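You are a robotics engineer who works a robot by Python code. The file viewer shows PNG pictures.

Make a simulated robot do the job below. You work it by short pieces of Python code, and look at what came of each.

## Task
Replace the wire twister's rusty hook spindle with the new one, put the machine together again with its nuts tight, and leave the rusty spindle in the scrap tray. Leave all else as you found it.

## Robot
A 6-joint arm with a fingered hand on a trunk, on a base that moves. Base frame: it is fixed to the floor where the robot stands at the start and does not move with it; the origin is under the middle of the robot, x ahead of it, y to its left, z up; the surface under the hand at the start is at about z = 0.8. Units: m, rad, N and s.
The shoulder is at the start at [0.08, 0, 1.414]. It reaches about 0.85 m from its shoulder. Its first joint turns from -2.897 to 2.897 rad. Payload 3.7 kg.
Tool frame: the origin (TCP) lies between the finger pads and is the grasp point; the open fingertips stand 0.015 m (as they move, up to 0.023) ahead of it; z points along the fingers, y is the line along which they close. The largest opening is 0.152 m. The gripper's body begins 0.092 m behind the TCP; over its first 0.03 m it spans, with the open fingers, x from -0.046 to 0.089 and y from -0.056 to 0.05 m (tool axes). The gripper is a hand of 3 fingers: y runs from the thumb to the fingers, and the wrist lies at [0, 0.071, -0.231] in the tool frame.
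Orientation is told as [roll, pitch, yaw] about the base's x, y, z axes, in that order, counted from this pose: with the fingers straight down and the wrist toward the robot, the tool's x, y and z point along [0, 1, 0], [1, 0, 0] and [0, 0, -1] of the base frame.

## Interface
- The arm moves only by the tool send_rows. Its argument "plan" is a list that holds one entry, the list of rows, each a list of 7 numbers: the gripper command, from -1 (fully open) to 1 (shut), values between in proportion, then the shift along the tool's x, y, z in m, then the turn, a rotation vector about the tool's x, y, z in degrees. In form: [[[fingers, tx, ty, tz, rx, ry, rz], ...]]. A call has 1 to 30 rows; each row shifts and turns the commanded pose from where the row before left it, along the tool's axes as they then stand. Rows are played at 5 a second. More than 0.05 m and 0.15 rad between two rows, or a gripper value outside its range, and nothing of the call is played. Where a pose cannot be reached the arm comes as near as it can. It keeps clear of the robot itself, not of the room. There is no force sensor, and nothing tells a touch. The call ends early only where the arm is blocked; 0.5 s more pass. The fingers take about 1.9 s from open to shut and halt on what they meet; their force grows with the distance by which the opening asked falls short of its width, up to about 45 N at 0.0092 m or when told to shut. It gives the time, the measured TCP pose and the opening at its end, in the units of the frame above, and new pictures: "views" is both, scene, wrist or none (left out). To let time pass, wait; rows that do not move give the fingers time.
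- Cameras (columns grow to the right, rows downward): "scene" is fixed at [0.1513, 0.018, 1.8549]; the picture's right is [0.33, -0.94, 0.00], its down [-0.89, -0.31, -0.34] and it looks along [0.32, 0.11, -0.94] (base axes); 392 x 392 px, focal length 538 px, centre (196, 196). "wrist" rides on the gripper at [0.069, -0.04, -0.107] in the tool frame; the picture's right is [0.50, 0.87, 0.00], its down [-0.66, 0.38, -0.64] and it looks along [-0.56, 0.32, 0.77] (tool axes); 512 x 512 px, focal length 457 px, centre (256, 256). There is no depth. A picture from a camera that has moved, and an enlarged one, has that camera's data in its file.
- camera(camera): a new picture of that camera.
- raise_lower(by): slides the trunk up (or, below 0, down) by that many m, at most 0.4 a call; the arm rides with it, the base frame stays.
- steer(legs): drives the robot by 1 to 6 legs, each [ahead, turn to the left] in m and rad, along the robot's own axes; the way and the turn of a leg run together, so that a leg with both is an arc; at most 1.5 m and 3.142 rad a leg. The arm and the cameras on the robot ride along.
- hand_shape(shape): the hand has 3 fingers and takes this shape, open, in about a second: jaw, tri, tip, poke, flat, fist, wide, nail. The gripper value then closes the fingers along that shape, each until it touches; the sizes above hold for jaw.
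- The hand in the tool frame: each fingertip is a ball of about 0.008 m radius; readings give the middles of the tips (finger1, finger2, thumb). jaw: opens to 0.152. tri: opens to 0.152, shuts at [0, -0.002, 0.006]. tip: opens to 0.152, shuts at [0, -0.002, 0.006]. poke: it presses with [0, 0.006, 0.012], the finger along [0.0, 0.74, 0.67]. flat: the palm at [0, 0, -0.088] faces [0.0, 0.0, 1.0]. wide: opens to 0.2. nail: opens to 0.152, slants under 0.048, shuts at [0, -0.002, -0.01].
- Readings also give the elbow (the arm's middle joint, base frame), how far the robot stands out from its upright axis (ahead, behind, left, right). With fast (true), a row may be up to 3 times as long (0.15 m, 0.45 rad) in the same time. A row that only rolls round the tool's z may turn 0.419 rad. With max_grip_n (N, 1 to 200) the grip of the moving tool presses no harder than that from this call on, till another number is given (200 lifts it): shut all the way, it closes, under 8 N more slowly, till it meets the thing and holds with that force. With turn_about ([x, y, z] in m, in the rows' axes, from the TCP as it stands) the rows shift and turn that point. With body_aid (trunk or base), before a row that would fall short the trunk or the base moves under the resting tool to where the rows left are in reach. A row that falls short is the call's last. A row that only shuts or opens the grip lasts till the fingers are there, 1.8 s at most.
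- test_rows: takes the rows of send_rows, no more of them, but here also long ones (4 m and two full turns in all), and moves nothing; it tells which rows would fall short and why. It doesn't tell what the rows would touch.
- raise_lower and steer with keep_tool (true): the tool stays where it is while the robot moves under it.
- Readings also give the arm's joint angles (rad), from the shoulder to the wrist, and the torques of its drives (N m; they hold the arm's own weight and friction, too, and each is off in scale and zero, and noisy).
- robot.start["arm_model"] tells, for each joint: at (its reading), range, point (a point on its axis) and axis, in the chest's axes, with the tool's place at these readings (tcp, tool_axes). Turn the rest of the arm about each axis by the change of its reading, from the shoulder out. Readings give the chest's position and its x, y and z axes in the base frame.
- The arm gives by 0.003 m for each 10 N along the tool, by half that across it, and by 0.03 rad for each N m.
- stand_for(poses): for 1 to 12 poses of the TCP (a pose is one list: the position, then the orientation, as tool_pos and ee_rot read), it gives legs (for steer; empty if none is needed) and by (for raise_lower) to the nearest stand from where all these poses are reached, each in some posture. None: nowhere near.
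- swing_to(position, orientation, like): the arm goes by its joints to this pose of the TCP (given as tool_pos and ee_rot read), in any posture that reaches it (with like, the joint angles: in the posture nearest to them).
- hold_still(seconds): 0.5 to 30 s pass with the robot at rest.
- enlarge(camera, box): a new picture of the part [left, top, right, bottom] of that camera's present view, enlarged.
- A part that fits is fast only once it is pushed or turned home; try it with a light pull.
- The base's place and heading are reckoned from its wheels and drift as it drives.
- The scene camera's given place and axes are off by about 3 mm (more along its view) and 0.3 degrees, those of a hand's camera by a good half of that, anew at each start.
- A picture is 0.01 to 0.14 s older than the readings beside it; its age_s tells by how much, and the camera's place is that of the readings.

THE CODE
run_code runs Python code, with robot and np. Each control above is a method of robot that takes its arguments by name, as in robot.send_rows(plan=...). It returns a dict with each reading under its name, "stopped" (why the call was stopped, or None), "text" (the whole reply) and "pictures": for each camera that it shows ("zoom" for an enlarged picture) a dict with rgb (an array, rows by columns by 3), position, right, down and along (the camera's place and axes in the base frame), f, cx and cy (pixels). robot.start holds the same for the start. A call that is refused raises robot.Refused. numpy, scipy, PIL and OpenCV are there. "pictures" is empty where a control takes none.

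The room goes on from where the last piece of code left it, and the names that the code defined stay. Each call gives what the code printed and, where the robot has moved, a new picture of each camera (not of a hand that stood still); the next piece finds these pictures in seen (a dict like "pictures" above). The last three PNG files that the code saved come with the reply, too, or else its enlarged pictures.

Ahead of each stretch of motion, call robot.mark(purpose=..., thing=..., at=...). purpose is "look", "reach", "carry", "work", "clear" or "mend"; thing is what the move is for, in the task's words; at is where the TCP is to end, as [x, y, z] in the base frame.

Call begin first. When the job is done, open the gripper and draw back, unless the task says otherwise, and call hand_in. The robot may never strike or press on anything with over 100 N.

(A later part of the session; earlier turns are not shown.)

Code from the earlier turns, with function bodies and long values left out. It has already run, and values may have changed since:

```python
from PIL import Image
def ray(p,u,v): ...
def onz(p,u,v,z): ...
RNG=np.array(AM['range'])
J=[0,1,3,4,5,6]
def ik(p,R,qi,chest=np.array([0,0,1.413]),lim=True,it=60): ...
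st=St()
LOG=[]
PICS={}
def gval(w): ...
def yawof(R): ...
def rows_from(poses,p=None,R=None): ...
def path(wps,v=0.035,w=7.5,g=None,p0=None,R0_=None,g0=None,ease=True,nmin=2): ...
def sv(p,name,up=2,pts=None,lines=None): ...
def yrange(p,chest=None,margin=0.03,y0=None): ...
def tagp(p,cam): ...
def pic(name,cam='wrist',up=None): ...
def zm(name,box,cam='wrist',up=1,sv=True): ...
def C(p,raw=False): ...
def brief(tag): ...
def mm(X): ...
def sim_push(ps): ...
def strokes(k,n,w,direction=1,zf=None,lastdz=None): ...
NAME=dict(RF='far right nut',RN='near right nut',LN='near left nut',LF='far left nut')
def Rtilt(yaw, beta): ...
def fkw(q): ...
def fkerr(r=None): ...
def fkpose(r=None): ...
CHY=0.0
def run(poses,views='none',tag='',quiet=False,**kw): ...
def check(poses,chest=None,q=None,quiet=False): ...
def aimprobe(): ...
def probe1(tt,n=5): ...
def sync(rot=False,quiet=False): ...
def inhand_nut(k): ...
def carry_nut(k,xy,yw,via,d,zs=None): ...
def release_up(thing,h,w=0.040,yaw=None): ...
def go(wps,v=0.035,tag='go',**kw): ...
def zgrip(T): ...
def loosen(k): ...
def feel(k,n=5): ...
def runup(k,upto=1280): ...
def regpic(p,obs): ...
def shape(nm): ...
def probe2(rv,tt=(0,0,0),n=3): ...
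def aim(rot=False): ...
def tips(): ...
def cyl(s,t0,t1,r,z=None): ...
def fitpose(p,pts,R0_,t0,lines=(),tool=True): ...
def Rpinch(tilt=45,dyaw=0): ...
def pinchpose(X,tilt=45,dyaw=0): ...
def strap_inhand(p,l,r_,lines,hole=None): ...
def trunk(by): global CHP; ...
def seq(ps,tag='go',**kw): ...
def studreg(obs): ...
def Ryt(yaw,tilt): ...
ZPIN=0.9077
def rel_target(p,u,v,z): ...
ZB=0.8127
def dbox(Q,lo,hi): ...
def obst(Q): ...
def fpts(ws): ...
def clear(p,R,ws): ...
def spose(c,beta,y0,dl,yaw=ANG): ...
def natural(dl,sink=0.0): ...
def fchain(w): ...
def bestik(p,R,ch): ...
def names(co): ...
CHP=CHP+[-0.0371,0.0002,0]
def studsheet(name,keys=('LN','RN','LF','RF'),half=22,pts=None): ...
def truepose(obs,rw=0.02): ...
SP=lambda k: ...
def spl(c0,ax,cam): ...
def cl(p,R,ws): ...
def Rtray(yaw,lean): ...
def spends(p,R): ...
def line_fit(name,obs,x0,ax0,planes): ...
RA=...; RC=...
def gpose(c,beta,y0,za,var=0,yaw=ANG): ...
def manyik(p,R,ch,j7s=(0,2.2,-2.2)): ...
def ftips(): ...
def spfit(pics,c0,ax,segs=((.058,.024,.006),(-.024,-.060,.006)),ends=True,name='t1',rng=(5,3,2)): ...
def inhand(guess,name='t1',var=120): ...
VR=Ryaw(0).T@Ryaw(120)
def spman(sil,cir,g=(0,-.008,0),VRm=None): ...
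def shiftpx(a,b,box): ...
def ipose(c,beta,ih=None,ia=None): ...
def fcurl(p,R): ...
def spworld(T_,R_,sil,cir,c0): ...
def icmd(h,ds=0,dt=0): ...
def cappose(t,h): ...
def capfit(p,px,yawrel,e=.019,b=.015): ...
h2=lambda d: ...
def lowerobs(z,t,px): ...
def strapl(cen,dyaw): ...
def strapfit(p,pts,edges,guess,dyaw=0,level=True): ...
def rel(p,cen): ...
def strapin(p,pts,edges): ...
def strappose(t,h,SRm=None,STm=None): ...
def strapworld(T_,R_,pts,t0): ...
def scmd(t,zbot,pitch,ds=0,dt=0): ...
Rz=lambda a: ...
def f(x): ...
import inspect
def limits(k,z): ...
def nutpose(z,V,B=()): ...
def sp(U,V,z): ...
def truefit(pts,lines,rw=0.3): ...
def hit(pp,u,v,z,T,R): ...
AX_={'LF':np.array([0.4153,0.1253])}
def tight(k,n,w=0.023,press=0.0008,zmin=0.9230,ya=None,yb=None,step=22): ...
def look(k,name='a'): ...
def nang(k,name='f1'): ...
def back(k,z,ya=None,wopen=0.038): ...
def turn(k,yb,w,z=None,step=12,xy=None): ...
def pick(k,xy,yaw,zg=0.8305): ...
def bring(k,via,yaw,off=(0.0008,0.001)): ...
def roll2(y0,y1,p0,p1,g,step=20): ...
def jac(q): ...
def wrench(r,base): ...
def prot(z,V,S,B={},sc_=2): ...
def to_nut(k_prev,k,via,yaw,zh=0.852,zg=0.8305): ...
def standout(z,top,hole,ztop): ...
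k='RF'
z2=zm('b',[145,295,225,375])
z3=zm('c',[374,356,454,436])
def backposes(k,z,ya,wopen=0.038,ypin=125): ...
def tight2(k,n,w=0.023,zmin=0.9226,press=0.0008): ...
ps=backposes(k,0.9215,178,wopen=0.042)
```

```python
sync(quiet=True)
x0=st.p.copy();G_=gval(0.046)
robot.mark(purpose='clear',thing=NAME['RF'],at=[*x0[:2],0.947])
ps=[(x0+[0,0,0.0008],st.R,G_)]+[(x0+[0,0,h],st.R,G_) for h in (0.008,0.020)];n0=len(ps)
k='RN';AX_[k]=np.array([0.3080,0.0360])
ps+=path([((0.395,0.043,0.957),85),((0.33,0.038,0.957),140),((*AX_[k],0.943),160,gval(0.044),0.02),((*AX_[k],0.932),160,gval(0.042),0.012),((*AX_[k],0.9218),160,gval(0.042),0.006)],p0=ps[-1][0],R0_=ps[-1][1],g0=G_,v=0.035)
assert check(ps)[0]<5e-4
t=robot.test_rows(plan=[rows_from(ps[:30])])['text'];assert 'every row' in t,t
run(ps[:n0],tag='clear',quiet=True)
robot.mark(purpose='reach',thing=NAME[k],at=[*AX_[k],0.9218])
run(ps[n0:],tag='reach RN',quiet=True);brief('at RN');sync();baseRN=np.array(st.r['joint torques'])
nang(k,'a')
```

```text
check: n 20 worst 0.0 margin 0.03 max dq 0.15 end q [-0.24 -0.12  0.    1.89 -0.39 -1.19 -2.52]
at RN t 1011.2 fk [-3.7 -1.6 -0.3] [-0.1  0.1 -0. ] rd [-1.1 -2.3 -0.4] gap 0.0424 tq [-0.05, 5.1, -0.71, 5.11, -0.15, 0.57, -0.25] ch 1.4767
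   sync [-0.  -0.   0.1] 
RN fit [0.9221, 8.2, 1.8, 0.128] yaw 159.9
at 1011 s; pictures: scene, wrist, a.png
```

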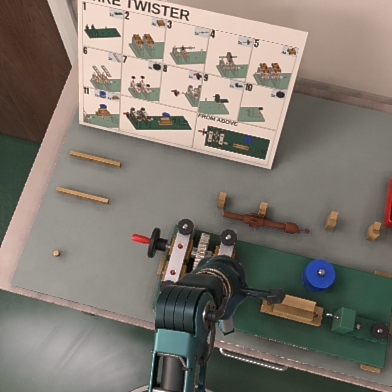

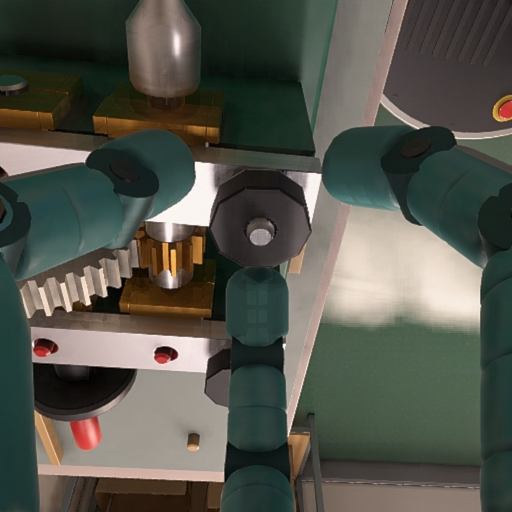

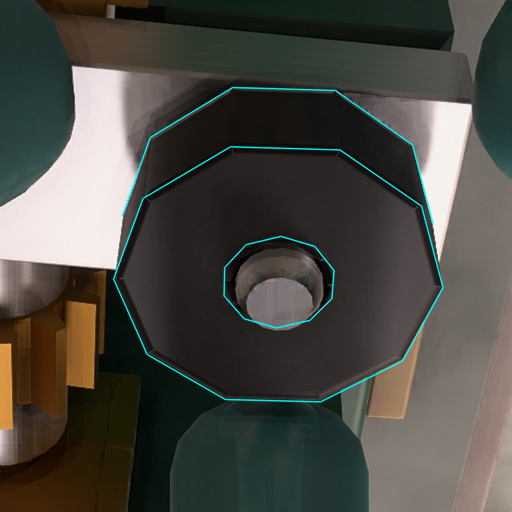

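```python
robot.mark(purpose='work',thing=NAME[k],at=[*AX_[k],0.9218])
turn(k,132,0.018,0.9220,step=8);nang(k,'b')
print(wrench(st.r,np.array([-.3,6.0,0,4.9,-.38,.35,-.12])))
```

```text
turn t 1013.2 fk [-3.7 -2.5 -1.7] [-0.1  0.1  0.8] rd [-2.1 -2.9 -2.5] gap 0.0268 tq [-0.43, 6.95, -0.23, 6.66, -0.34, 0.51, 0.29] ch 1.4765
   rho [18.3 20.3 17.2] z [3.6 5.7 3.5] ang [ 29. 152. -90.]
RN fit [0.9231, 19.2, 1.1, 0.071] yaw 132.6
(array([-0.28,  1.45,  4.23,  0.07, -0.16, -0.29]), array([1.35, 1.12, 1.72, 0.26, 0.26, 0.13]))
at 1013 s; pictures: scene, wrist, b.png
```

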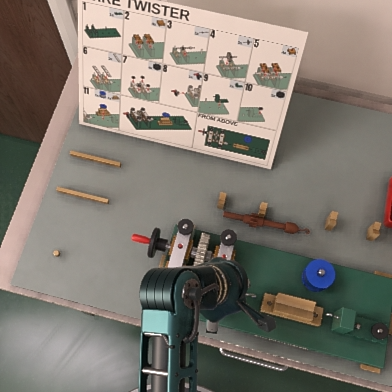

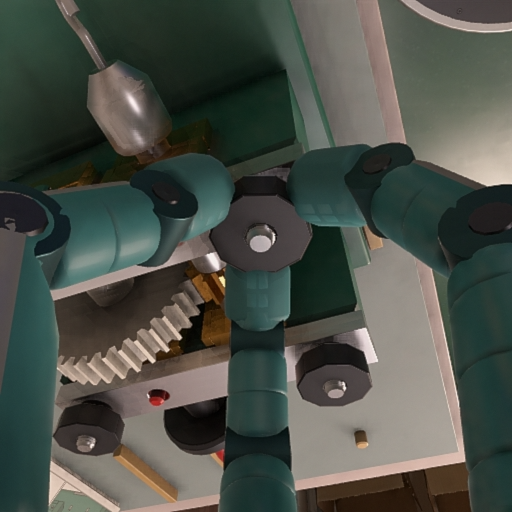

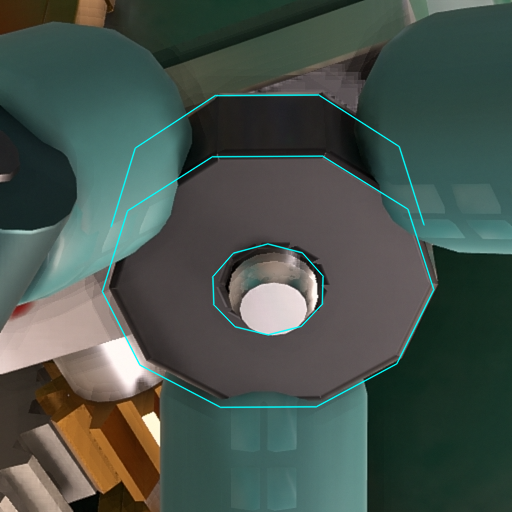

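```python
turn(k,90,0.018,0.9224,step=9);nang(k,'b')
print(wrench(st.r,np.array([-.3,7.8,0,4.4,-.4,-.05,-.12])));pz=look(k,'a')
```

```text
turn t 1014.8 fk [-5.  -1.6 -2.3] [-0.   0.4  0.8] rd [-3.4 -2.9 -4.9] gap 0.0268 tq [-0.21, 10.54, -0.55, 6.05, -0.19, 0.17, 0.6] ch 1.4769
   rho [18.3 20.3 17.2] z [3.6 5.7 3.5] ang [ 29. 152. -90.]
RN fit [0.9214, 14.6, 1.5, 0.079] yaw 90.6
(array([ 2.53,  2.62,  3.21,  0.1 ,  0.  , -0.63]), array([1.23, 1.09, 1.55, 0.25, 0.26, 0.13]))
at 1015 s; pictures: scene, wrist, b.png, a.png
```

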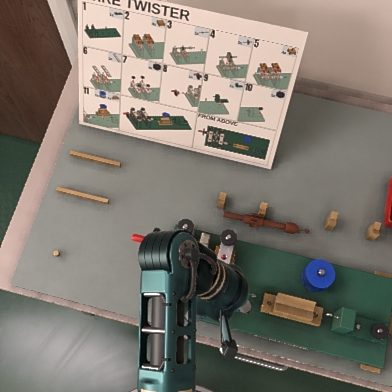

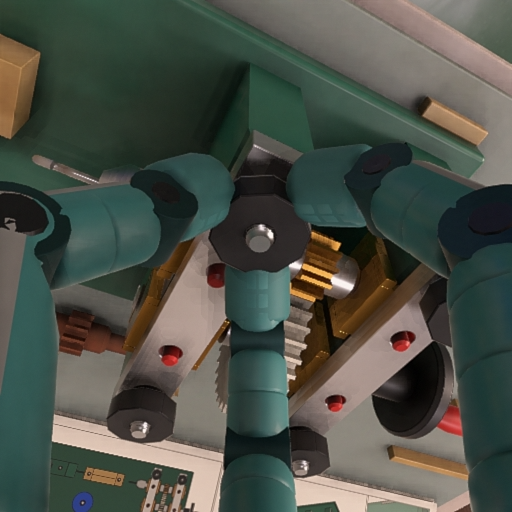

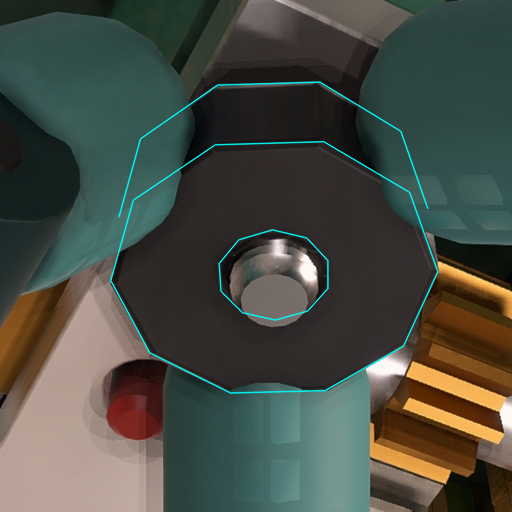

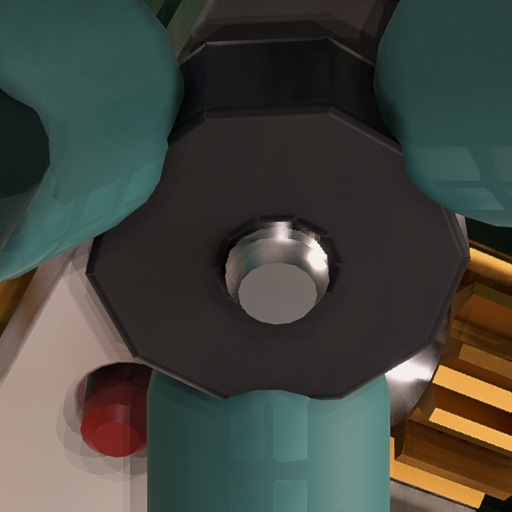

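```python
prot(pz,{0:(205,109),1:(331,106),3:(470,255),4:(435,345),5:(341,399),6:(224,399),7:(132,356),8:(87,274)},(277,293),{0:(208,41),1:(327,38)})
zl=zm('a',[102,372,182,452]);zl2=zm('b',[365,270,465,370])
```

```text
res 4.5 top-stn [0.7 1.1 2.1] tilt [-0.3  0.4] ang 15.599999999999994 bottom-stn [  0.6   1.  -13.9]
   protrusion 3.31
at 1015 s; pictures: a.png, b.png
```

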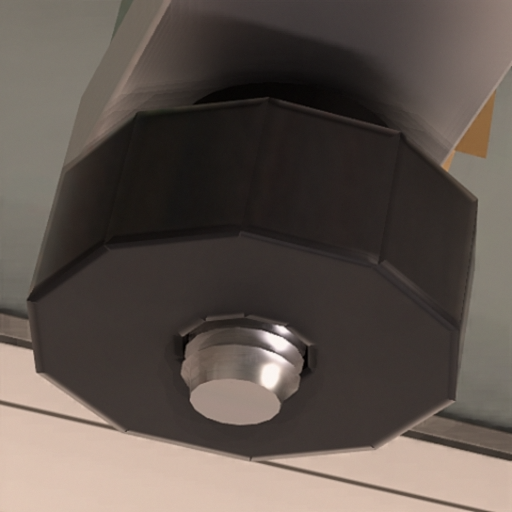

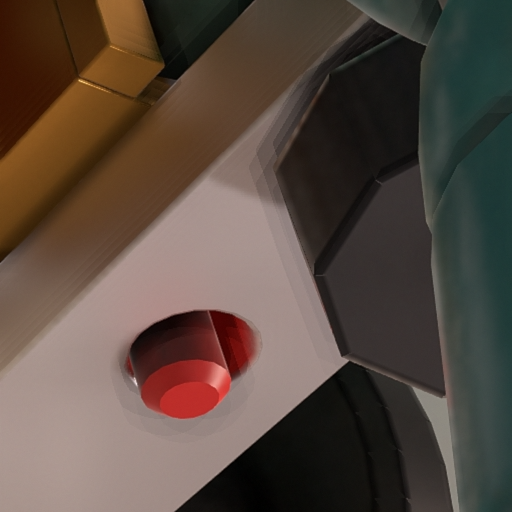

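```python
prot(zl,{0:(241,230),1:(381,258),2:(459,328),3:(456,400),4:(375,448),5:(251,459),6:(125,432),7:(37,371),8:(28,300),9:(107,243)},(235,402),{0:(270,99),1:(400,132),2:(478,202),9:(139,113)})
print(standout(zl2,(188*2,400*2),(193*2,356*2),ZPIN))
```

```text
res 3.6 top-stn [116.4  10.5   1.5] tilt [-0.2 -0.3] ang 22.69999999999999 bottom-stn [116.5  10.4 -14.5]
   protrusion 3.55
(np.float64(4.0), array([-23.5,  83.7, 907.7]))
at 1015 s; pictures: none, as the robot has not moved
```

```python
def hop(k0,k,via,yaw,z=0.9215):
    sync(quiet=True)
    x0=st.p.copy();G_=gval(0.046)
    robot.mark(purpose='clear',thing=NAME[k0],at=[*x0[:2],0.947])
    ps=[(x0+[0,0,0.0008],st.R,G_)]+[(x0+[0,0,h],st.R,G_) for h in (0.008,0.020)];n0=len(ps)
    ps+=path(via+[((*AX_[k],0.943),yaw,gval(0.044),0.02),((*AX_[k],0.932),yaw,gval(0.042),0.012),((*AX_[k],z),yaw,gval(0.042),0.006)],p0=ps[-1][0],R0_=ps[-1][1],g0=G_,v=0.035)
    assert check(ps)[0]<5e-4
    t=robot.test_rows(plan=[rows_from(ps[:30])])['text'];assert 'every row' in t,t
    run(ps[:n0],tag='clear',quiet=True)
    robot.mark(purpose='reach',thing=NAME[k],at=[*AX_[k],z])
    run(ps[n0:],tag='reach '+k,quiet=True);brief('at '+k);sync()
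k='LN';AX_[k]=np.array([0.3002,0.1165])
hop('RN','LN',[((0.305,0.06,0.953),112),((0.301,0.10,0.953),145)],160,z=0.9218)
nang(k,'a');zq=zm('b',[150,110,370,330],'wrist',2)
```

```text
check: n 16 worst 0.0 margin 0.039 max dq 0.09 end q [-0.53 -0.06  0.    1.82 -0.54 -1.31 -2.25]
at LN t 1019.5 fk [-1.3 -0.5  0.5] [-0.2  0.   0. ] rd [-2.1 -1.6 -1.5] gap 0.0405 tq [-0.38, 4.71, -0.61, 5.25, -0.45, 0.5, -0.12] ch 1.4767
   sync [0.3 0.4 0.1] 
LN fit [0.9224, 17.5, 0.5, 0.126] yaw 160.0
at 1020 s; pictures: scene, wrist, a.png, b.png
```

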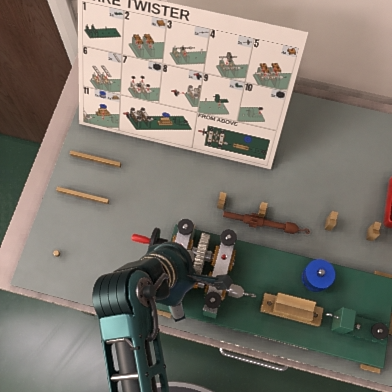

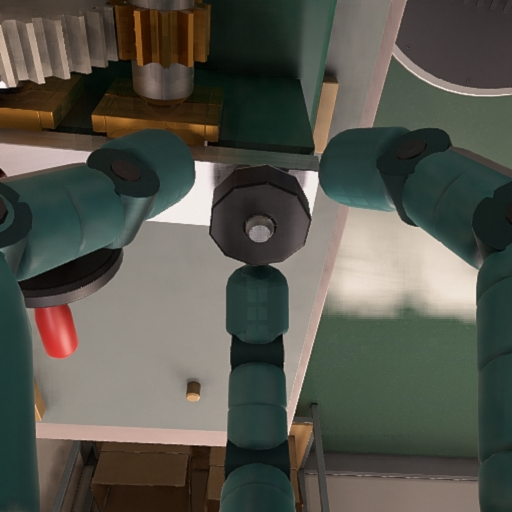

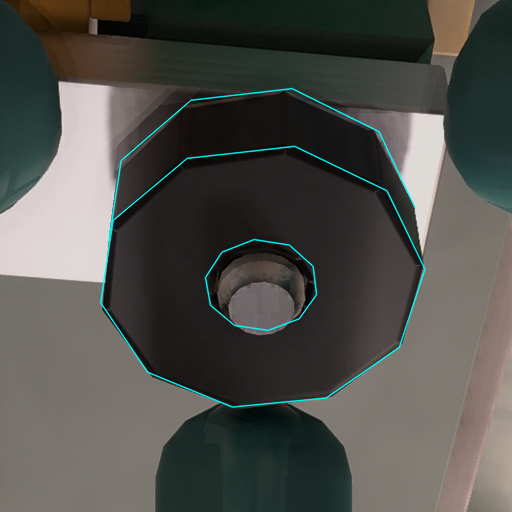

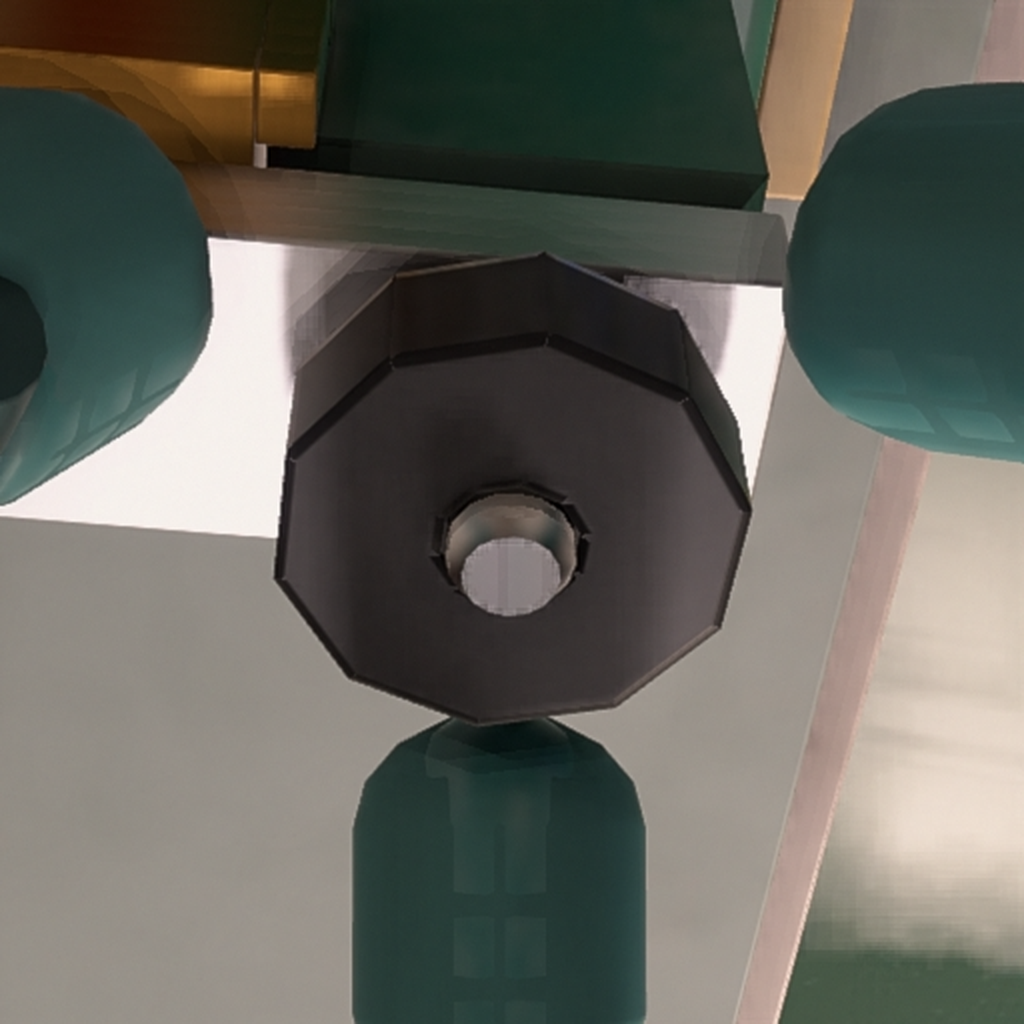

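```python
prot(z3,{0:(270,207),1:(390,215),2:(460,266),3:(450,335),4:(367,396),5:(251,423),6:(141,415),7:(68,369),8:(72,303),9:(145,239)},(272,357.5),{0:(238,90),1:(352,101),2:(421,154),9:(119,122),8:(42,188)})
prot(z2,{0:(252,154),1:(393,192),2:(472,275),3:(470,364),4:(386,429),5:(256,445),6:(129,411),7:(40,337),8:(34,247),9:(114,171)},(248.5,350.5),{0:(272,38),1:(408,77),2:(484,160),9:(138,58),8:(62,130)})
a=Image.fromarray(PICS['A1b']['rgb']).crop((50,190,260,400)).resize((840,840),Image.BICUBIC);a.save('a.png')
a=Image.fromarray(PICS['A2b']['rgb']).resize((1024,1024),Image.BICUBIC);a.save('b.png')
```

```text
res 6.3 top-stn [-122.5   68.3  -16.8] tilt [ 0.3 -0.1] ang 19.799999999999997 bottom-stn [-122.5   68.4  -32.8]
   protrusion 3.07
res 4.4 top-stn [ -7.   77.7 -16.9] tilt [-0.4  0.3] ang 5.0 bottom-stn [ -7.1  77.6 -32.9]
   protrusion 3.47
at 1020 s; pictures: a.png, b.png
```

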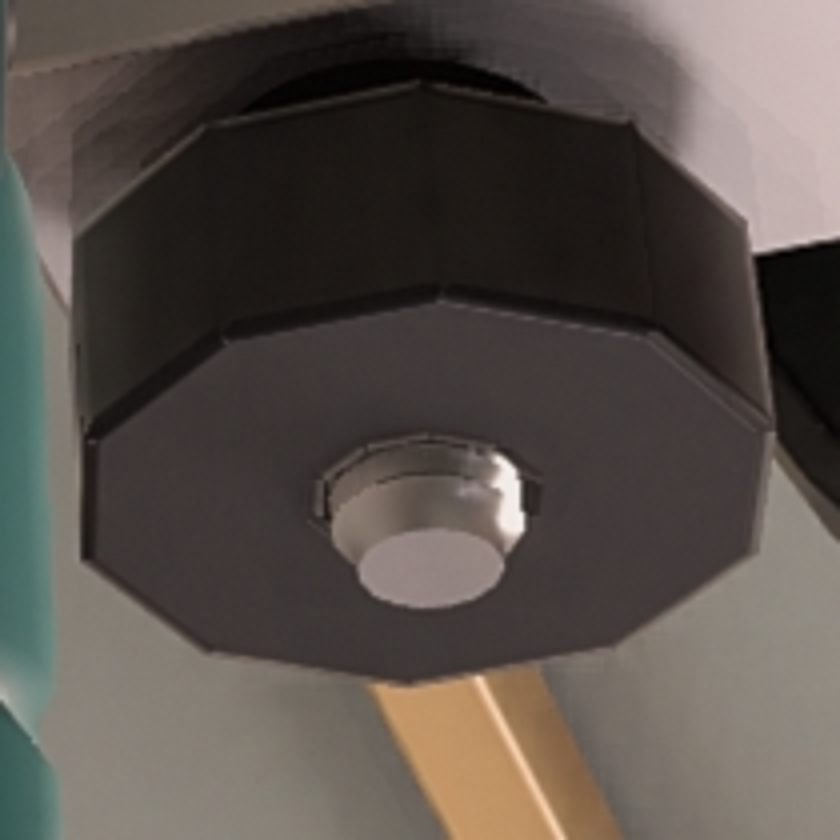

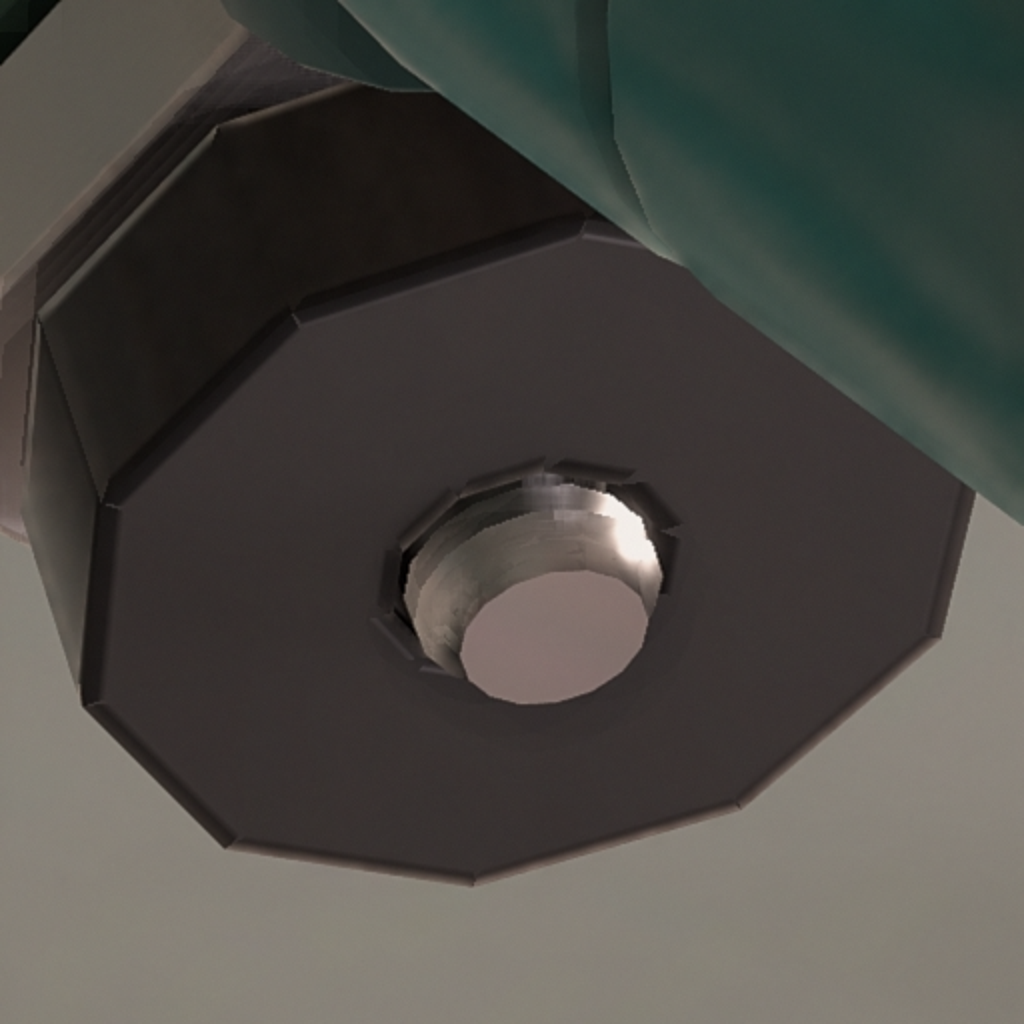

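```python
f_=lambda u,v:(50+u/4,190+v/4)
prot(PICS['A1b'],{i:f_(*uv) for i,uv in {0:(442,288),1:(655,326),2:(774,431),3:(757,552),4:(620,645),5:(410,686),6:(207,652),7:(82,558),8:(89,441),9:(223,333)}.items()},f_(432,567),{i:f_(*uv) for i,uv in {0:(422,81),1:(631,121),2:(747,221),9:(208,124),8:(76,238)}.items()})
```

```text
res 1.9 top-stn [ 15.4 193.8 -58.8] tilt [ 0.2 -0. ] ang 4.800000000000011 bottom-stn [ 15.4 193.9 -74.8]
   protrusion 3.14
at 1020 s; pictures: none, as the robot has not moved
```

```python
robot.mark(purpose='work',thing=NAME[k],at=[*AX_[k],0.9215])
AX_[k]=np.array([0.2997,0.1163])
turn(k,134,0.018,0.9212,step=7);nang(k,'b')
print(wrench(st.r,np.array([-.35,6.3,0,4.9,-.42,.33,-.12])));zq=zm('a',[190,150,330,290],'wrist',2)
```

```text
turn t 1021.5 fk [ 0.6 -0.5  0.4] [-0.2 -0.1  1.5] rd [ 3.7 -0.5 -2.5] gap 0.0271 tq [-0.47, 4.38, -0.68, 4.58, 0.01, -1.65, 0.2] ch 1.4764
   rho [21.7 16.4 15.1] z [4.5 3.3 2.9] ang [ 31. 153. -86.]
LN fit [0.922, 19.2, 3.1, 0.09] yaw 135.2
(array([-7.34,  0.62,  3.85, -0.07,  0.01, -1.04]), array([1.32, 1.09, 1.64, 0.26, 0.26, 0.13]))
at 1021 s; pictures: scene, wrist, b.png, a.png
```

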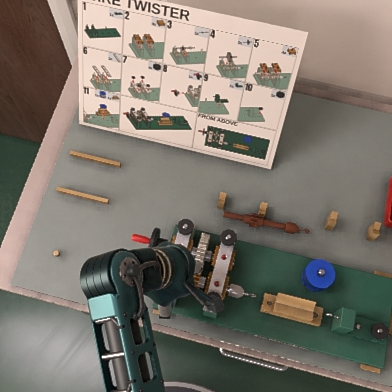

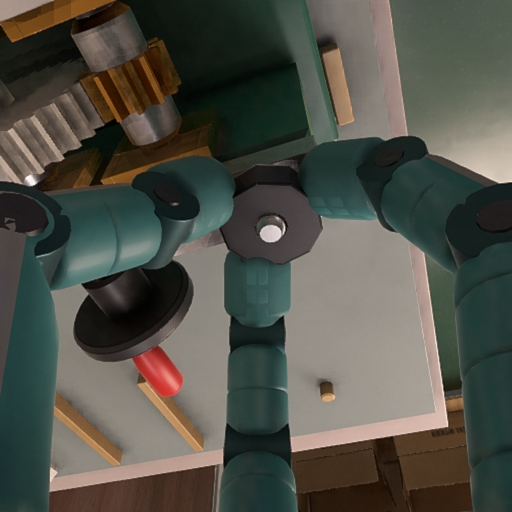

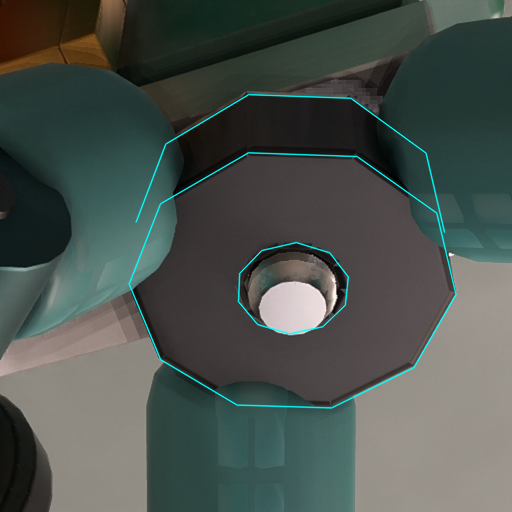

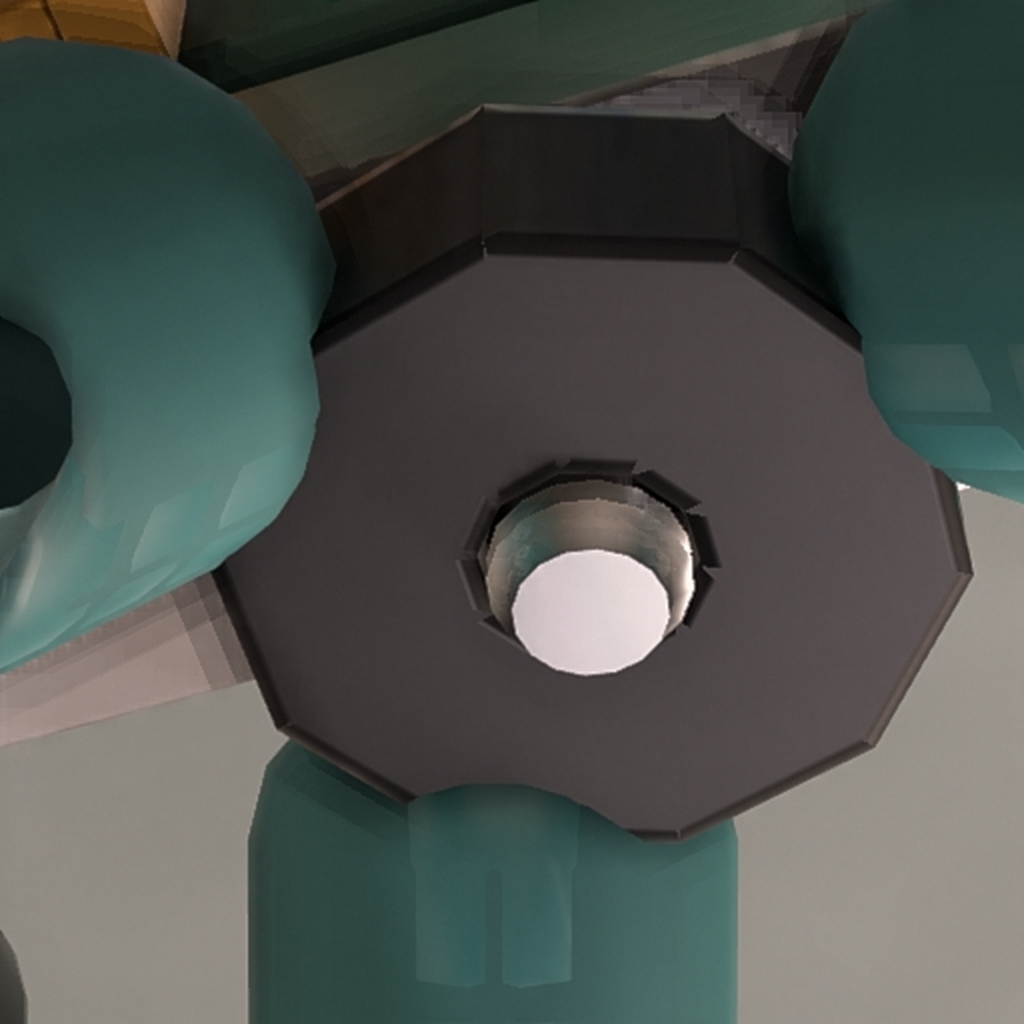

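```python
zS=zm('a',[210,175,320,255],'scene',2)
zT=zm('b',[300,150,392,260],'scene',2)
print(VR,RC,RA)
```

```text
[[-0.5    0.866  0.   ]
 [-0.866 -0.5    0.   ]
 [ 0.     0.     1.   ]] [0.4982 0.0105 0.826 ] [-0.1319  0.9913  0.0006]
at 1021 s; pictures: a.png, b.png
```

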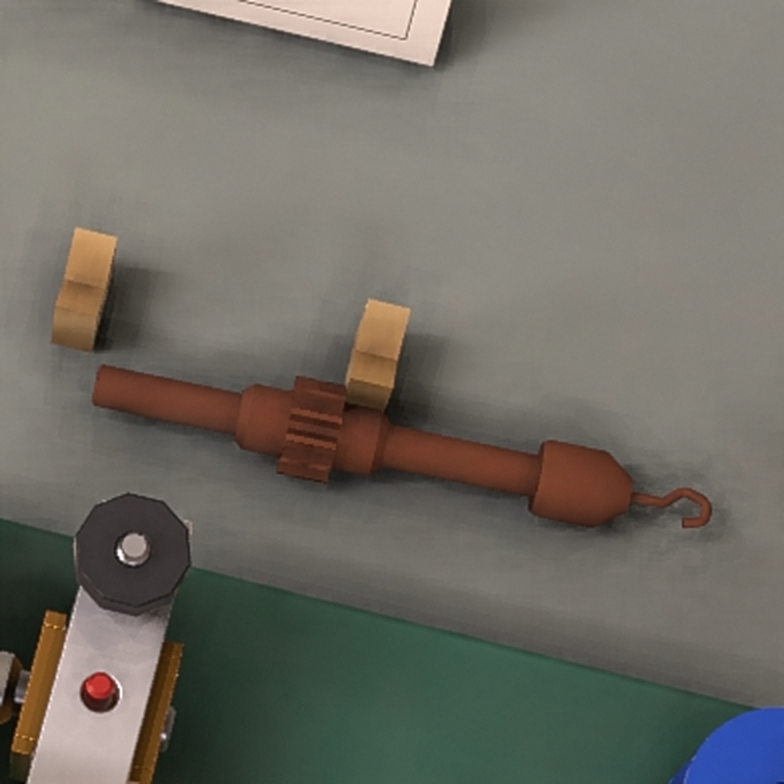

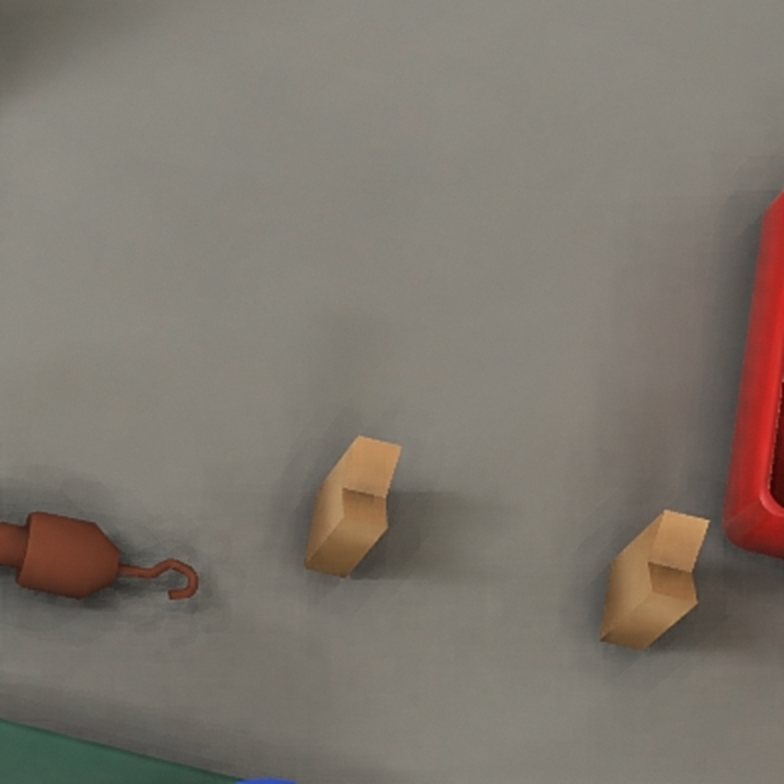

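```python
c=C(zS);sv(c,'a',2,lines=spl(RC,RA,c))
RN_=np.cross(RA,[0,0,1.])   # lateral, pointing away from the robot
def rl(X): return (np.array([(X-RC)@RA,(X-RC)@RN_,X[2]])*1000).round(1)
for nm,u,v,z in [('rest near-left foot',345,401,ZB),('near-right foot',384,409,ZB),('far-left top',369,299,0.846),('far-right top',410,308,0.846),('near-left top',351,378,0.846),('near-right top',393,387,0.846),('plate edge',400,618,0.828),('plate edge',700,688,0.828)]:
    print(nm,rl(onz(c,u/2,v/2,z)))
cg=RC-RA*0.0405
for ch in (1.478,1.44,1.40,1.36,1.32,1.28):
    print(ch,yrange([*cg[:2],0.829],chest=[CHP[0],CHP[1],ch],margin=0.03))
```

```text
rest near-left foot [ -7.9  15.4 812.7]
near-right foot [-19.2  15.4 812.7]
far-left top [ -7.6  34.9 846. ]
far-right top [-19.2  34.7 846. ]
near-left top [ -6.5  11.  846. ]
near-right top [-18.3  10.8 846. ]
plate edge [-32.3 -48.7 828. ]
plate edge [-116.   -51.3  828. ]
1.478 None
1.44 [124, 171]
1.4 [99, 170]
1.36 [78, 169]
1.32 [60, 168]
1.28 [40, 167]
at 1021 s; pictures: a.png
```

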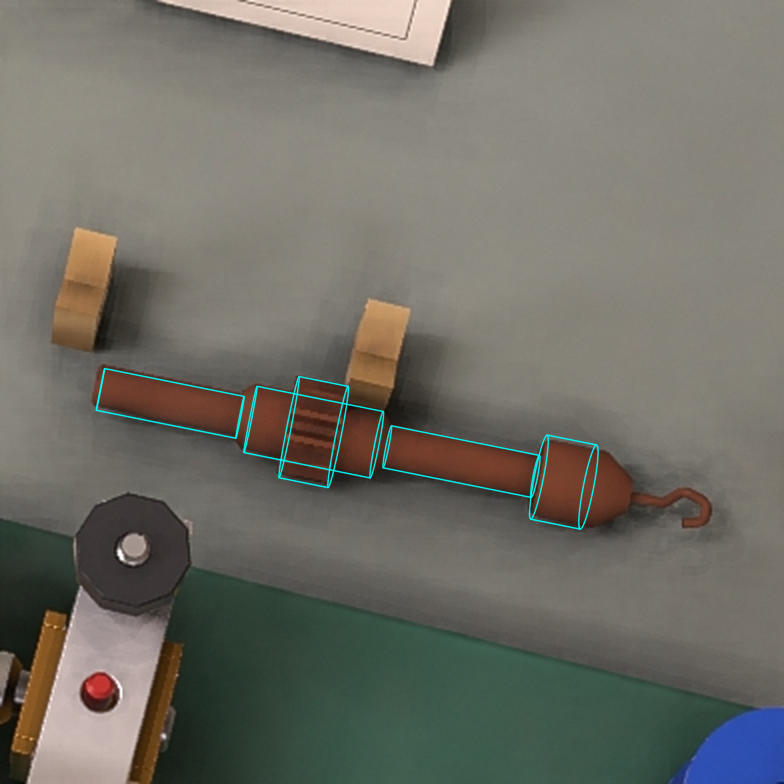

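```python
def feas(p_,R_,ch):
    chest=np.array([CHP[0],CHP[1],ch-0.001]);az=np.arctan2(p_[1]-chest[1],p_[0]-chest[0]-0.08)
    best=None
    for qi in ([-az,0.5,0,1.2,-0.6,-1.6,-1.2],[-az,0.9,0,0.7,-0.6,-1.6,-1.2]):
        q,e=ik(p_,R_,qi,chest,it=60);m=np.minimum(q-RNG[:,0],RNG[:,1]-q)[J].min()
        if best is None or e<best[0]: best=(e,m,q)
    e,m,q=best;return 'X' if e>2e-4 else '%.2f/%.2f'%(q[3],q[5]+2.007)
cg=RC-RA*0.040
print('cols: chest; entries j4 / j6 margin')
for nm,c_,b_ in [('pick',cg,0),('pick',cg,5),('hover.86',cg+[0,0,.034],0),('hover.86',cg+[0,0,.034],8),('lift.885',cg+[0,0,.06],0),('lift.885',cg+[0,0,.06],10),('lift.885',cg+[0,0,.06],20),('mid',[0.56,-0.18,0.89],15),('mid',[0.56,-0.18,0.89],25),('over',[0.63,-0.345,0.885],15),('over',[0.63,-0.345,0.885],25),('over',[0.63,-0.345,0.885],35),('tray',[0.63,-0.345,0.832],15),('tray',[0.63,-0.345,0.832],25),('tray',[0.63,-0.345,0.832],35)]:
    p_,R_=gpose(c_,b_,0.0044,0.003,60,7.6);print(nm,b_,[(ch,feas(p_,R_,ch)) for ch in (1.32,1.27,1.22,1.17,1.12,1.07)])
```

```text
cols: chest; entries j4 / j6 margin
pick 0 [(1.32, '0.65/0.22'), (1.27, '0.90/0.04'), (1.22, 'X'), (1.17, 'X'), (1.12, 'X'), (1.07, 'X')]
pick 5 [(1.32, '0.89/0.19'), (1.27, '1.08/0.04'), (1.22, 'X'), (1.17, 'X'), (1.12, 'X'), (1.07, 'X')]
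hover.86 0 [(1.32, '0.83/0.09'), (1.27, 'X'), (1.22, 'X'), (1.17, 'X'), (1.12, 'X'), (1.07, 'X')]
hover.86 8 [(1.32, '1.12/0.09'), (1.27, 'X'), (1.22, 'X'), (1.17, 'X'), (1.12, 'X'), (1.07, 'X')]
lift.885 0 [(1.32, '0.94/0.01'), (1.27, 'X'), (1.22, 'X'), (1.17, 'X'), (1.12, 'X'), (1.07, 'X')]
lift.885 10 [(1.32, '1.25/0.03'), (1.27, 'X'), (1.22, 'X'), (1.17, 'X'), (1.12, 'X'), (1.07, 'X')]
lift.885 20 [(1.32, '1.47/0.09'), (1.27, 'X'), (1.22, 'X'), (1.17, 'X'), (1.12, 'X'), (1.07, 'X')]
mid 15 [(1.32, '0.87/0.41'), (1.27, '1.01/0.27'), (1.22, '1.10/0.16'), (1.17, '1.15/0.06'), (1.12, 'X'), (1.07, 'X')]
mid 25 [(1.32, '1.15/0.45'), (1.27, '1.27/0.31'), (1.22, '1.35/0.19'), (1.17, '1.40/0.08'), (1.12, 'X'), (1.07, 'X')]
over 15 [(1.32, 'X'), (1.27, 'X'), (1.22, 'X'), (1.17, 'X'), (1.12, 'X'), (1.07, 'X')]
over 25 [(1.32, 'X'), (1.27, 'X'), (1.22, 'X'), (1.17, 'X'), (1.12, 'X'), (1.07, 'X')]
over 35 [(1.32, 'X'), (1.27, 'X'), (1.22, 'X'), (1.17, '0.34/0.87'), (1.12, '0.49/0.71'), (1.07, '0.49/0.64')]
tray 15 [(1.32, 'X'), (1.27, 'X'), (1.22, 'X'), (1.17, 'X'), (1.12, 'X'), (1.07, 'X')]
tray 25 [(1.32, 'X'), (1.27, 'X'), (1.22, 'X'), (1.17, 'X'), (1.12, 'X'), (1.07, 'X')]
tray 35 [(1.32, 'X'), (1.27, 'X'), (1.22, 'X'), (1.17, 'X'), (1.12, '0.31/0.89'), (1.07, '0.49/0.72')]
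at 1021 s; pictures: none, as the robot has not moved
```

```python
def feas(p_,R_,ch,cx=None):
    chest=np.array([CHP[0] if cx is None else cx,CHP[1],ch-0.001]);az=np.arctan2(p_[1]-chest[1],p_[0]-chest[0]-0.08)
    best=None
    for qi in ([-az,0.5,0,1.2,-0.6,-1.6,-1.2],[-az,0.9,0,0.7,-0.6,-1.2,-2.2]):
        q,e=ik(p_,R_,qi,chest,it=60)
        if best is None or e<best[0]: best=(e,q)
    e,q=best;return 'X' if e>2e-4 else '%.2f/%.2f'%(q[3],q[5]+2.007)
for cx in (0.0,):
  for nm,c_,b_ in [('pick',cg,0),('hover.86',cg+[0,0,.034],0),('lift.885',cg+[0,0,.06],0),('lift.885',cg+[0,0,.06],15),('mid',[0.56,-0.18,0.89],15),('over',[0.63,-0.345,0.885],15),('over',[0.63,-0.345,0.885],25),('over',[0.63,-0.345,0.885],32),('tray',[0.63,-0.345,0.832],10),('tray',[0.63,-0.345,0.832],18),('tray',[0.63,-0.345,0.832],25),('tray',[0.63,-0.345,0.832],32)]:
    p_,R_=gpose(c_,b_,0.0044,0.003,60,7.6);print(cx,nm,b_,[(ch,feas(p_,R_,ch,cx)) for ch in (1.42,1.38,1.34,1.30,1.26,1.22,1.18)])
for tag,r,p_,R_,g_ in LOG:
    if 'steer' in tag or 'drive' in tag: print(tag,r['time'],r['robot x, y, heading'],r['stands out'])
print(st.r['robot x, y, heading'],st.r['stands out'])
```

```text
0.0 pick 0 [(1.42, '0.91/0.27'), (1.38, '1.12/0.13'), (1.34, '1.28/0.00'), (1.3, 'X'), (1.26, 'X'), (1.22, 'X'), (1.18, 'X')]
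0.0 hover.86 0 [(1.42, '1.09/0.15'), (1.38, '1.26/0.02'), (1.34, 'X'), (1.3, 'X'), (1.26, 'X'), (1.22, 'X'), (1.18, 'X')]
0.0 lift.885 0 [(1.42, '1.21/0.06'), (1.38, 'X'), (1.34, 'X'), (1.3, 'X'), (1.26, 'X'), (1.22, 'X'), (1.18, 'X')]
0.0 lift.885 15 [(1.42, '1.52/0.18'), (1.38, '1.65/0.07'), (1.34, 'X'), (1.3, 'X'), (1.26, 'X'), (1.22, 'X'), (1.18, 'X')]
0.0 mid 15 [(1.42, '1.15/0.48'), (1.38, '1.30/0.36'), (1.34, '1.41/0.25'), (1.3, '1.51/0.14'), (1.26, '1.58/0.04'), (1.22, 'X'), (1.18, 'X')]
0.0 over 15 [(1.42, 'X'), (1.38, 'X'), (1.34, 'X'), (1.3, 'X'), (1.26, '0.44/0.67'), (1.22, '0.62/0.53'), (1.18, '0.71/0.43')]
0.0 over 25 [(1.42, 'X'), (1.38, 'X'), (1.34, '0.51/0.92'), (1.3, '0.75/0.74'), (1.26, '0.89/0.61'), (1.22, '0.98/0.50'), (1.18, '1.03/0.41')]
0.0 over 32 [(1.42, 'X'), (1.38, '0.43/1.14'), (1.34, '0.76/0.91'), (1.3, '0.93/0.76'), (1.26, '1.05/0.64'), (1.22, '1.13/0.53'), (1.18, '1.18/0.43')]
0.0 tray 10 [(1.42, 'X'), (1.38, 'X'), (1.34, 'X'), (1.3, 'X'), (1.26, 'X'), (1.22, 'X'), (1.18, 'X')]
0.0 tray 18 [(1.42, 'X'), (1.38, 'X'), (1.34, 'X'), (1.3, 'X'), (1.26, 'X'), (1.22, '0.58/0.67'), (1.18, '0.73/0.54')]
0.0 tray 25 [(1.42, 'X'), (1.38, 'X'), (1.34, 'X'), (1.3, '0.32/1.03'), (1.26, '0.69/0.79'), (1.22, '0.85/0.65'), (1.18, '0.95/0.53')]
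0.0 tray 32 [(1.42, 'X'), (1.38, 'X'), (1.34, 'X'), (1.3, '0.68/0.97'), (1.26, '0.88/0.81'), (1.22, '1.01/0.68'), (1.18, '1.10/0.56')]
steer 113.5 [-0.0519, -0.0042, -0.003] [0.429, 0.268, 0.304, 0.304]
steer 479.1 [-0.0896, -0.0006, -0.008] [0.566, 0.268, 0.304, 0.304]
[-0.0892, -0.0006, -0.008] [0.443, 0.268, 0.304, 0.304]
at 1021 s; pictures: none, as the robot has not moved
```

```python
sync(quiet=True)
YAX=7.6;cg=RC-RA*0.0400;cg[2]=0.8257
pg,Rg=gpose(cg,0,0.0115,0.003,60,YAX);print(pg,yawof(Rg))
x0=st.p.copy();G_=gval(0.046)
robot.mark(purpose='clear',thing=NAME['LN'],at=[*x0[:2],0.947])
ps=[(x0+[0,0,0.0008],st.R,G_)]+[(x0+[0,0,h],st.R,G_) for h in (0.008,0.022)];n0=len(ps)
ps+=path([((0.33,0.085,0.962),122),((0.385,0.01,0.962),90),((pg[0]-0.088,pg[1],0.948),Rg)],p0=ps[-1][0],R0_=ps[-1][1],g0=G_,v=0.035)
assert check(ps)[0]<5e-4
t=robot.test_rows(plan=[rows_from(ps[:30])])['text'];assert 'every row' in t,t
run(ps[:n0],tag='clear',quiet=True)
robot.mark(purpose='reach',thing='rusty spindle',at=list(pg))
run(ps[n0:],tag='to rusty',quiet=True);brief('to rusty')
print(st.r['chest position'],st.r['chest axes'],st.r['robot x, y, heading'])
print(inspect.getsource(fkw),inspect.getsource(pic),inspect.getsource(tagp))
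```

```text
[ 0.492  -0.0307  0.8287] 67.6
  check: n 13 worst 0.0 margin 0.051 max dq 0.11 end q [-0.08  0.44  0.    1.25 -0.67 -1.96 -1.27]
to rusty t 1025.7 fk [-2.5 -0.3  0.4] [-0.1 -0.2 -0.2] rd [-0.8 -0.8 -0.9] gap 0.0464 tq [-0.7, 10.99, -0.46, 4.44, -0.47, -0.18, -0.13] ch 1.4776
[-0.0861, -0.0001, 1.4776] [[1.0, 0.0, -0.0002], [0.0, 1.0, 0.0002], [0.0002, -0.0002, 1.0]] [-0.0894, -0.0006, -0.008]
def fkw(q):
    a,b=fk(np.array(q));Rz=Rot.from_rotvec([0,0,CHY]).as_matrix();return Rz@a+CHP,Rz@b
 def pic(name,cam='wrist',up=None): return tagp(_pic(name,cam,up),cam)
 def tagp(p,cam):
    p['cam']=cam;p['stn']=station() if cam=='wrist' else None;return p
at 1026 s; pictures: scene, wrist
```

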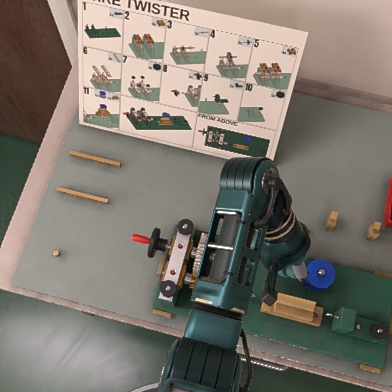

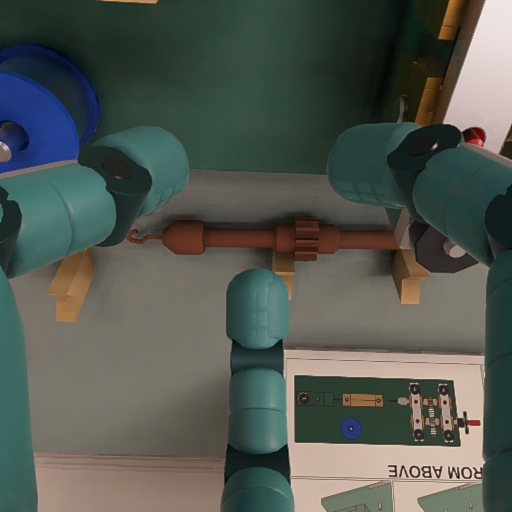

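```python
pw=pic('_w'); sc=pic('_s','scene')
foot=onz(C(sc),272,167,ZB+0.003);foot2=onz(C(sc),80,126,ZB+0.003);print(foot,foot2)
e_=(foot2-foot)/np.linalg.norm(foot2-foot)
# top right corner lies in the plane through the foot, square to the bottom edge
o,d=ray(C(sc),307,32);Xt=o+d*((foot-o)@e_)/(d@e_);print('top corner',Xt)
o,d=ray(C(pw),284,349);print(onz(C(pw),284,349,ZB+.003))
o,d=ray(C(pw),284,505);print(o+d*((foot-o)@e_)/(d@e_))
```

```text
[0.6268 0.0099 0.8157] [0.5806 0.4282 0.8157]
top corner [0.7838 0.0273 1.0622]
[0.6192 0.0205 0.8157]
[0.5472 0.0011 0.9655]
at 1026 s; pictures: none, as the robot has not moved
```

```python
b0=np.array(st.r['robot x, y, heading'])
r=robot.steer(legs=[[0.088,0.0]]);st.r=r;print(r['text'][:600])
b1=np.array(r['robot x, y, heading']);d=b1-b0;print(d,CHY)
CHP=CHP+[d[0],d[1],0];CHY=CHY+d[2];st.p=st.p+[d[0],d[1],0]
LOG.append(('steer',{k_:v for k_,v in r.items() if k_ not in('pictures','text')},st.p.copy(),st.R.copy(),st.g))
sync(True);brief('drove')
print(r['stopped'])
if not r['stopped'] and abs(st.p[0]-pg[0])<0.012 and abs(st.p[1]-pg[1])<0.012:
    trunk(-0.078);sync(True)
pw=pic('_w');c=C(pw,raw=True);sv(c,'a',2,lines=spl(RC,RA,c))
```

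```text
time: 1027.2
tool_pos: [0.4945, -0.0305, 0.9464]
ee_rot: [0.003, 0.0, 1.178]
finger_gap: 0.0464
shape: jaw
fingertips: [[0.0273, 0.0164, 0.0055], [-0.0268, 0.0158, 0.0058], [0.0003, -0.0311, 0.0061]]
joint angles: [-0.079, 0.428, 0.0, 1.267, -0.668, -1.963, -1.278]
joint torques: [-0.24, 11.28, -0.52, 4.62, -0.41, -0.1, -0.11]
elbow: [0.2548, 0.015, 1.1831]
trunk travel left (down, up): [-0.837, 0.003]
robot x, y, heading: [0.0002, -0.001, -0.003]
stands out: [0.565, 0.268, 0.304, 0.304]
chest position: [0.008, 0.0005, 1.4771]
chest axes: [[1.0, 0.0004, -0.0039], [-0.0004, 1.0, 0.0], [0.0039, 
[ 0.0896 -0.0004  0.005 ] 0.0
   sync [-0.7  1.3  0.4] [-0.02 -0.12 -0.06]
drove t 1027.2 fk [-1.2  1.6  0.7] [ 0.1 -0.   0.3] rd [ 1.5 -0.7 -2. ] gap 0.0464 tq [-0.24, 11.28, -0.52, 4.62, -0.41, -0.1, -0.11] ch 1.4771
None
trunk t 1028.8 fk [-0.7  1.2  1.2] [-0.  -0.1  0.3] rd [-1.6 -2.3 -1.1] gap 0.0464 tq [-0.4, 11.38, -0.32, 3.62, -0.33, -0.02, -0.07] ch 1.3969
   sync [0. 0. 0.] [ 0.  0. -0.]
at 1029 s; pictures: scene, wrist, a.png
```

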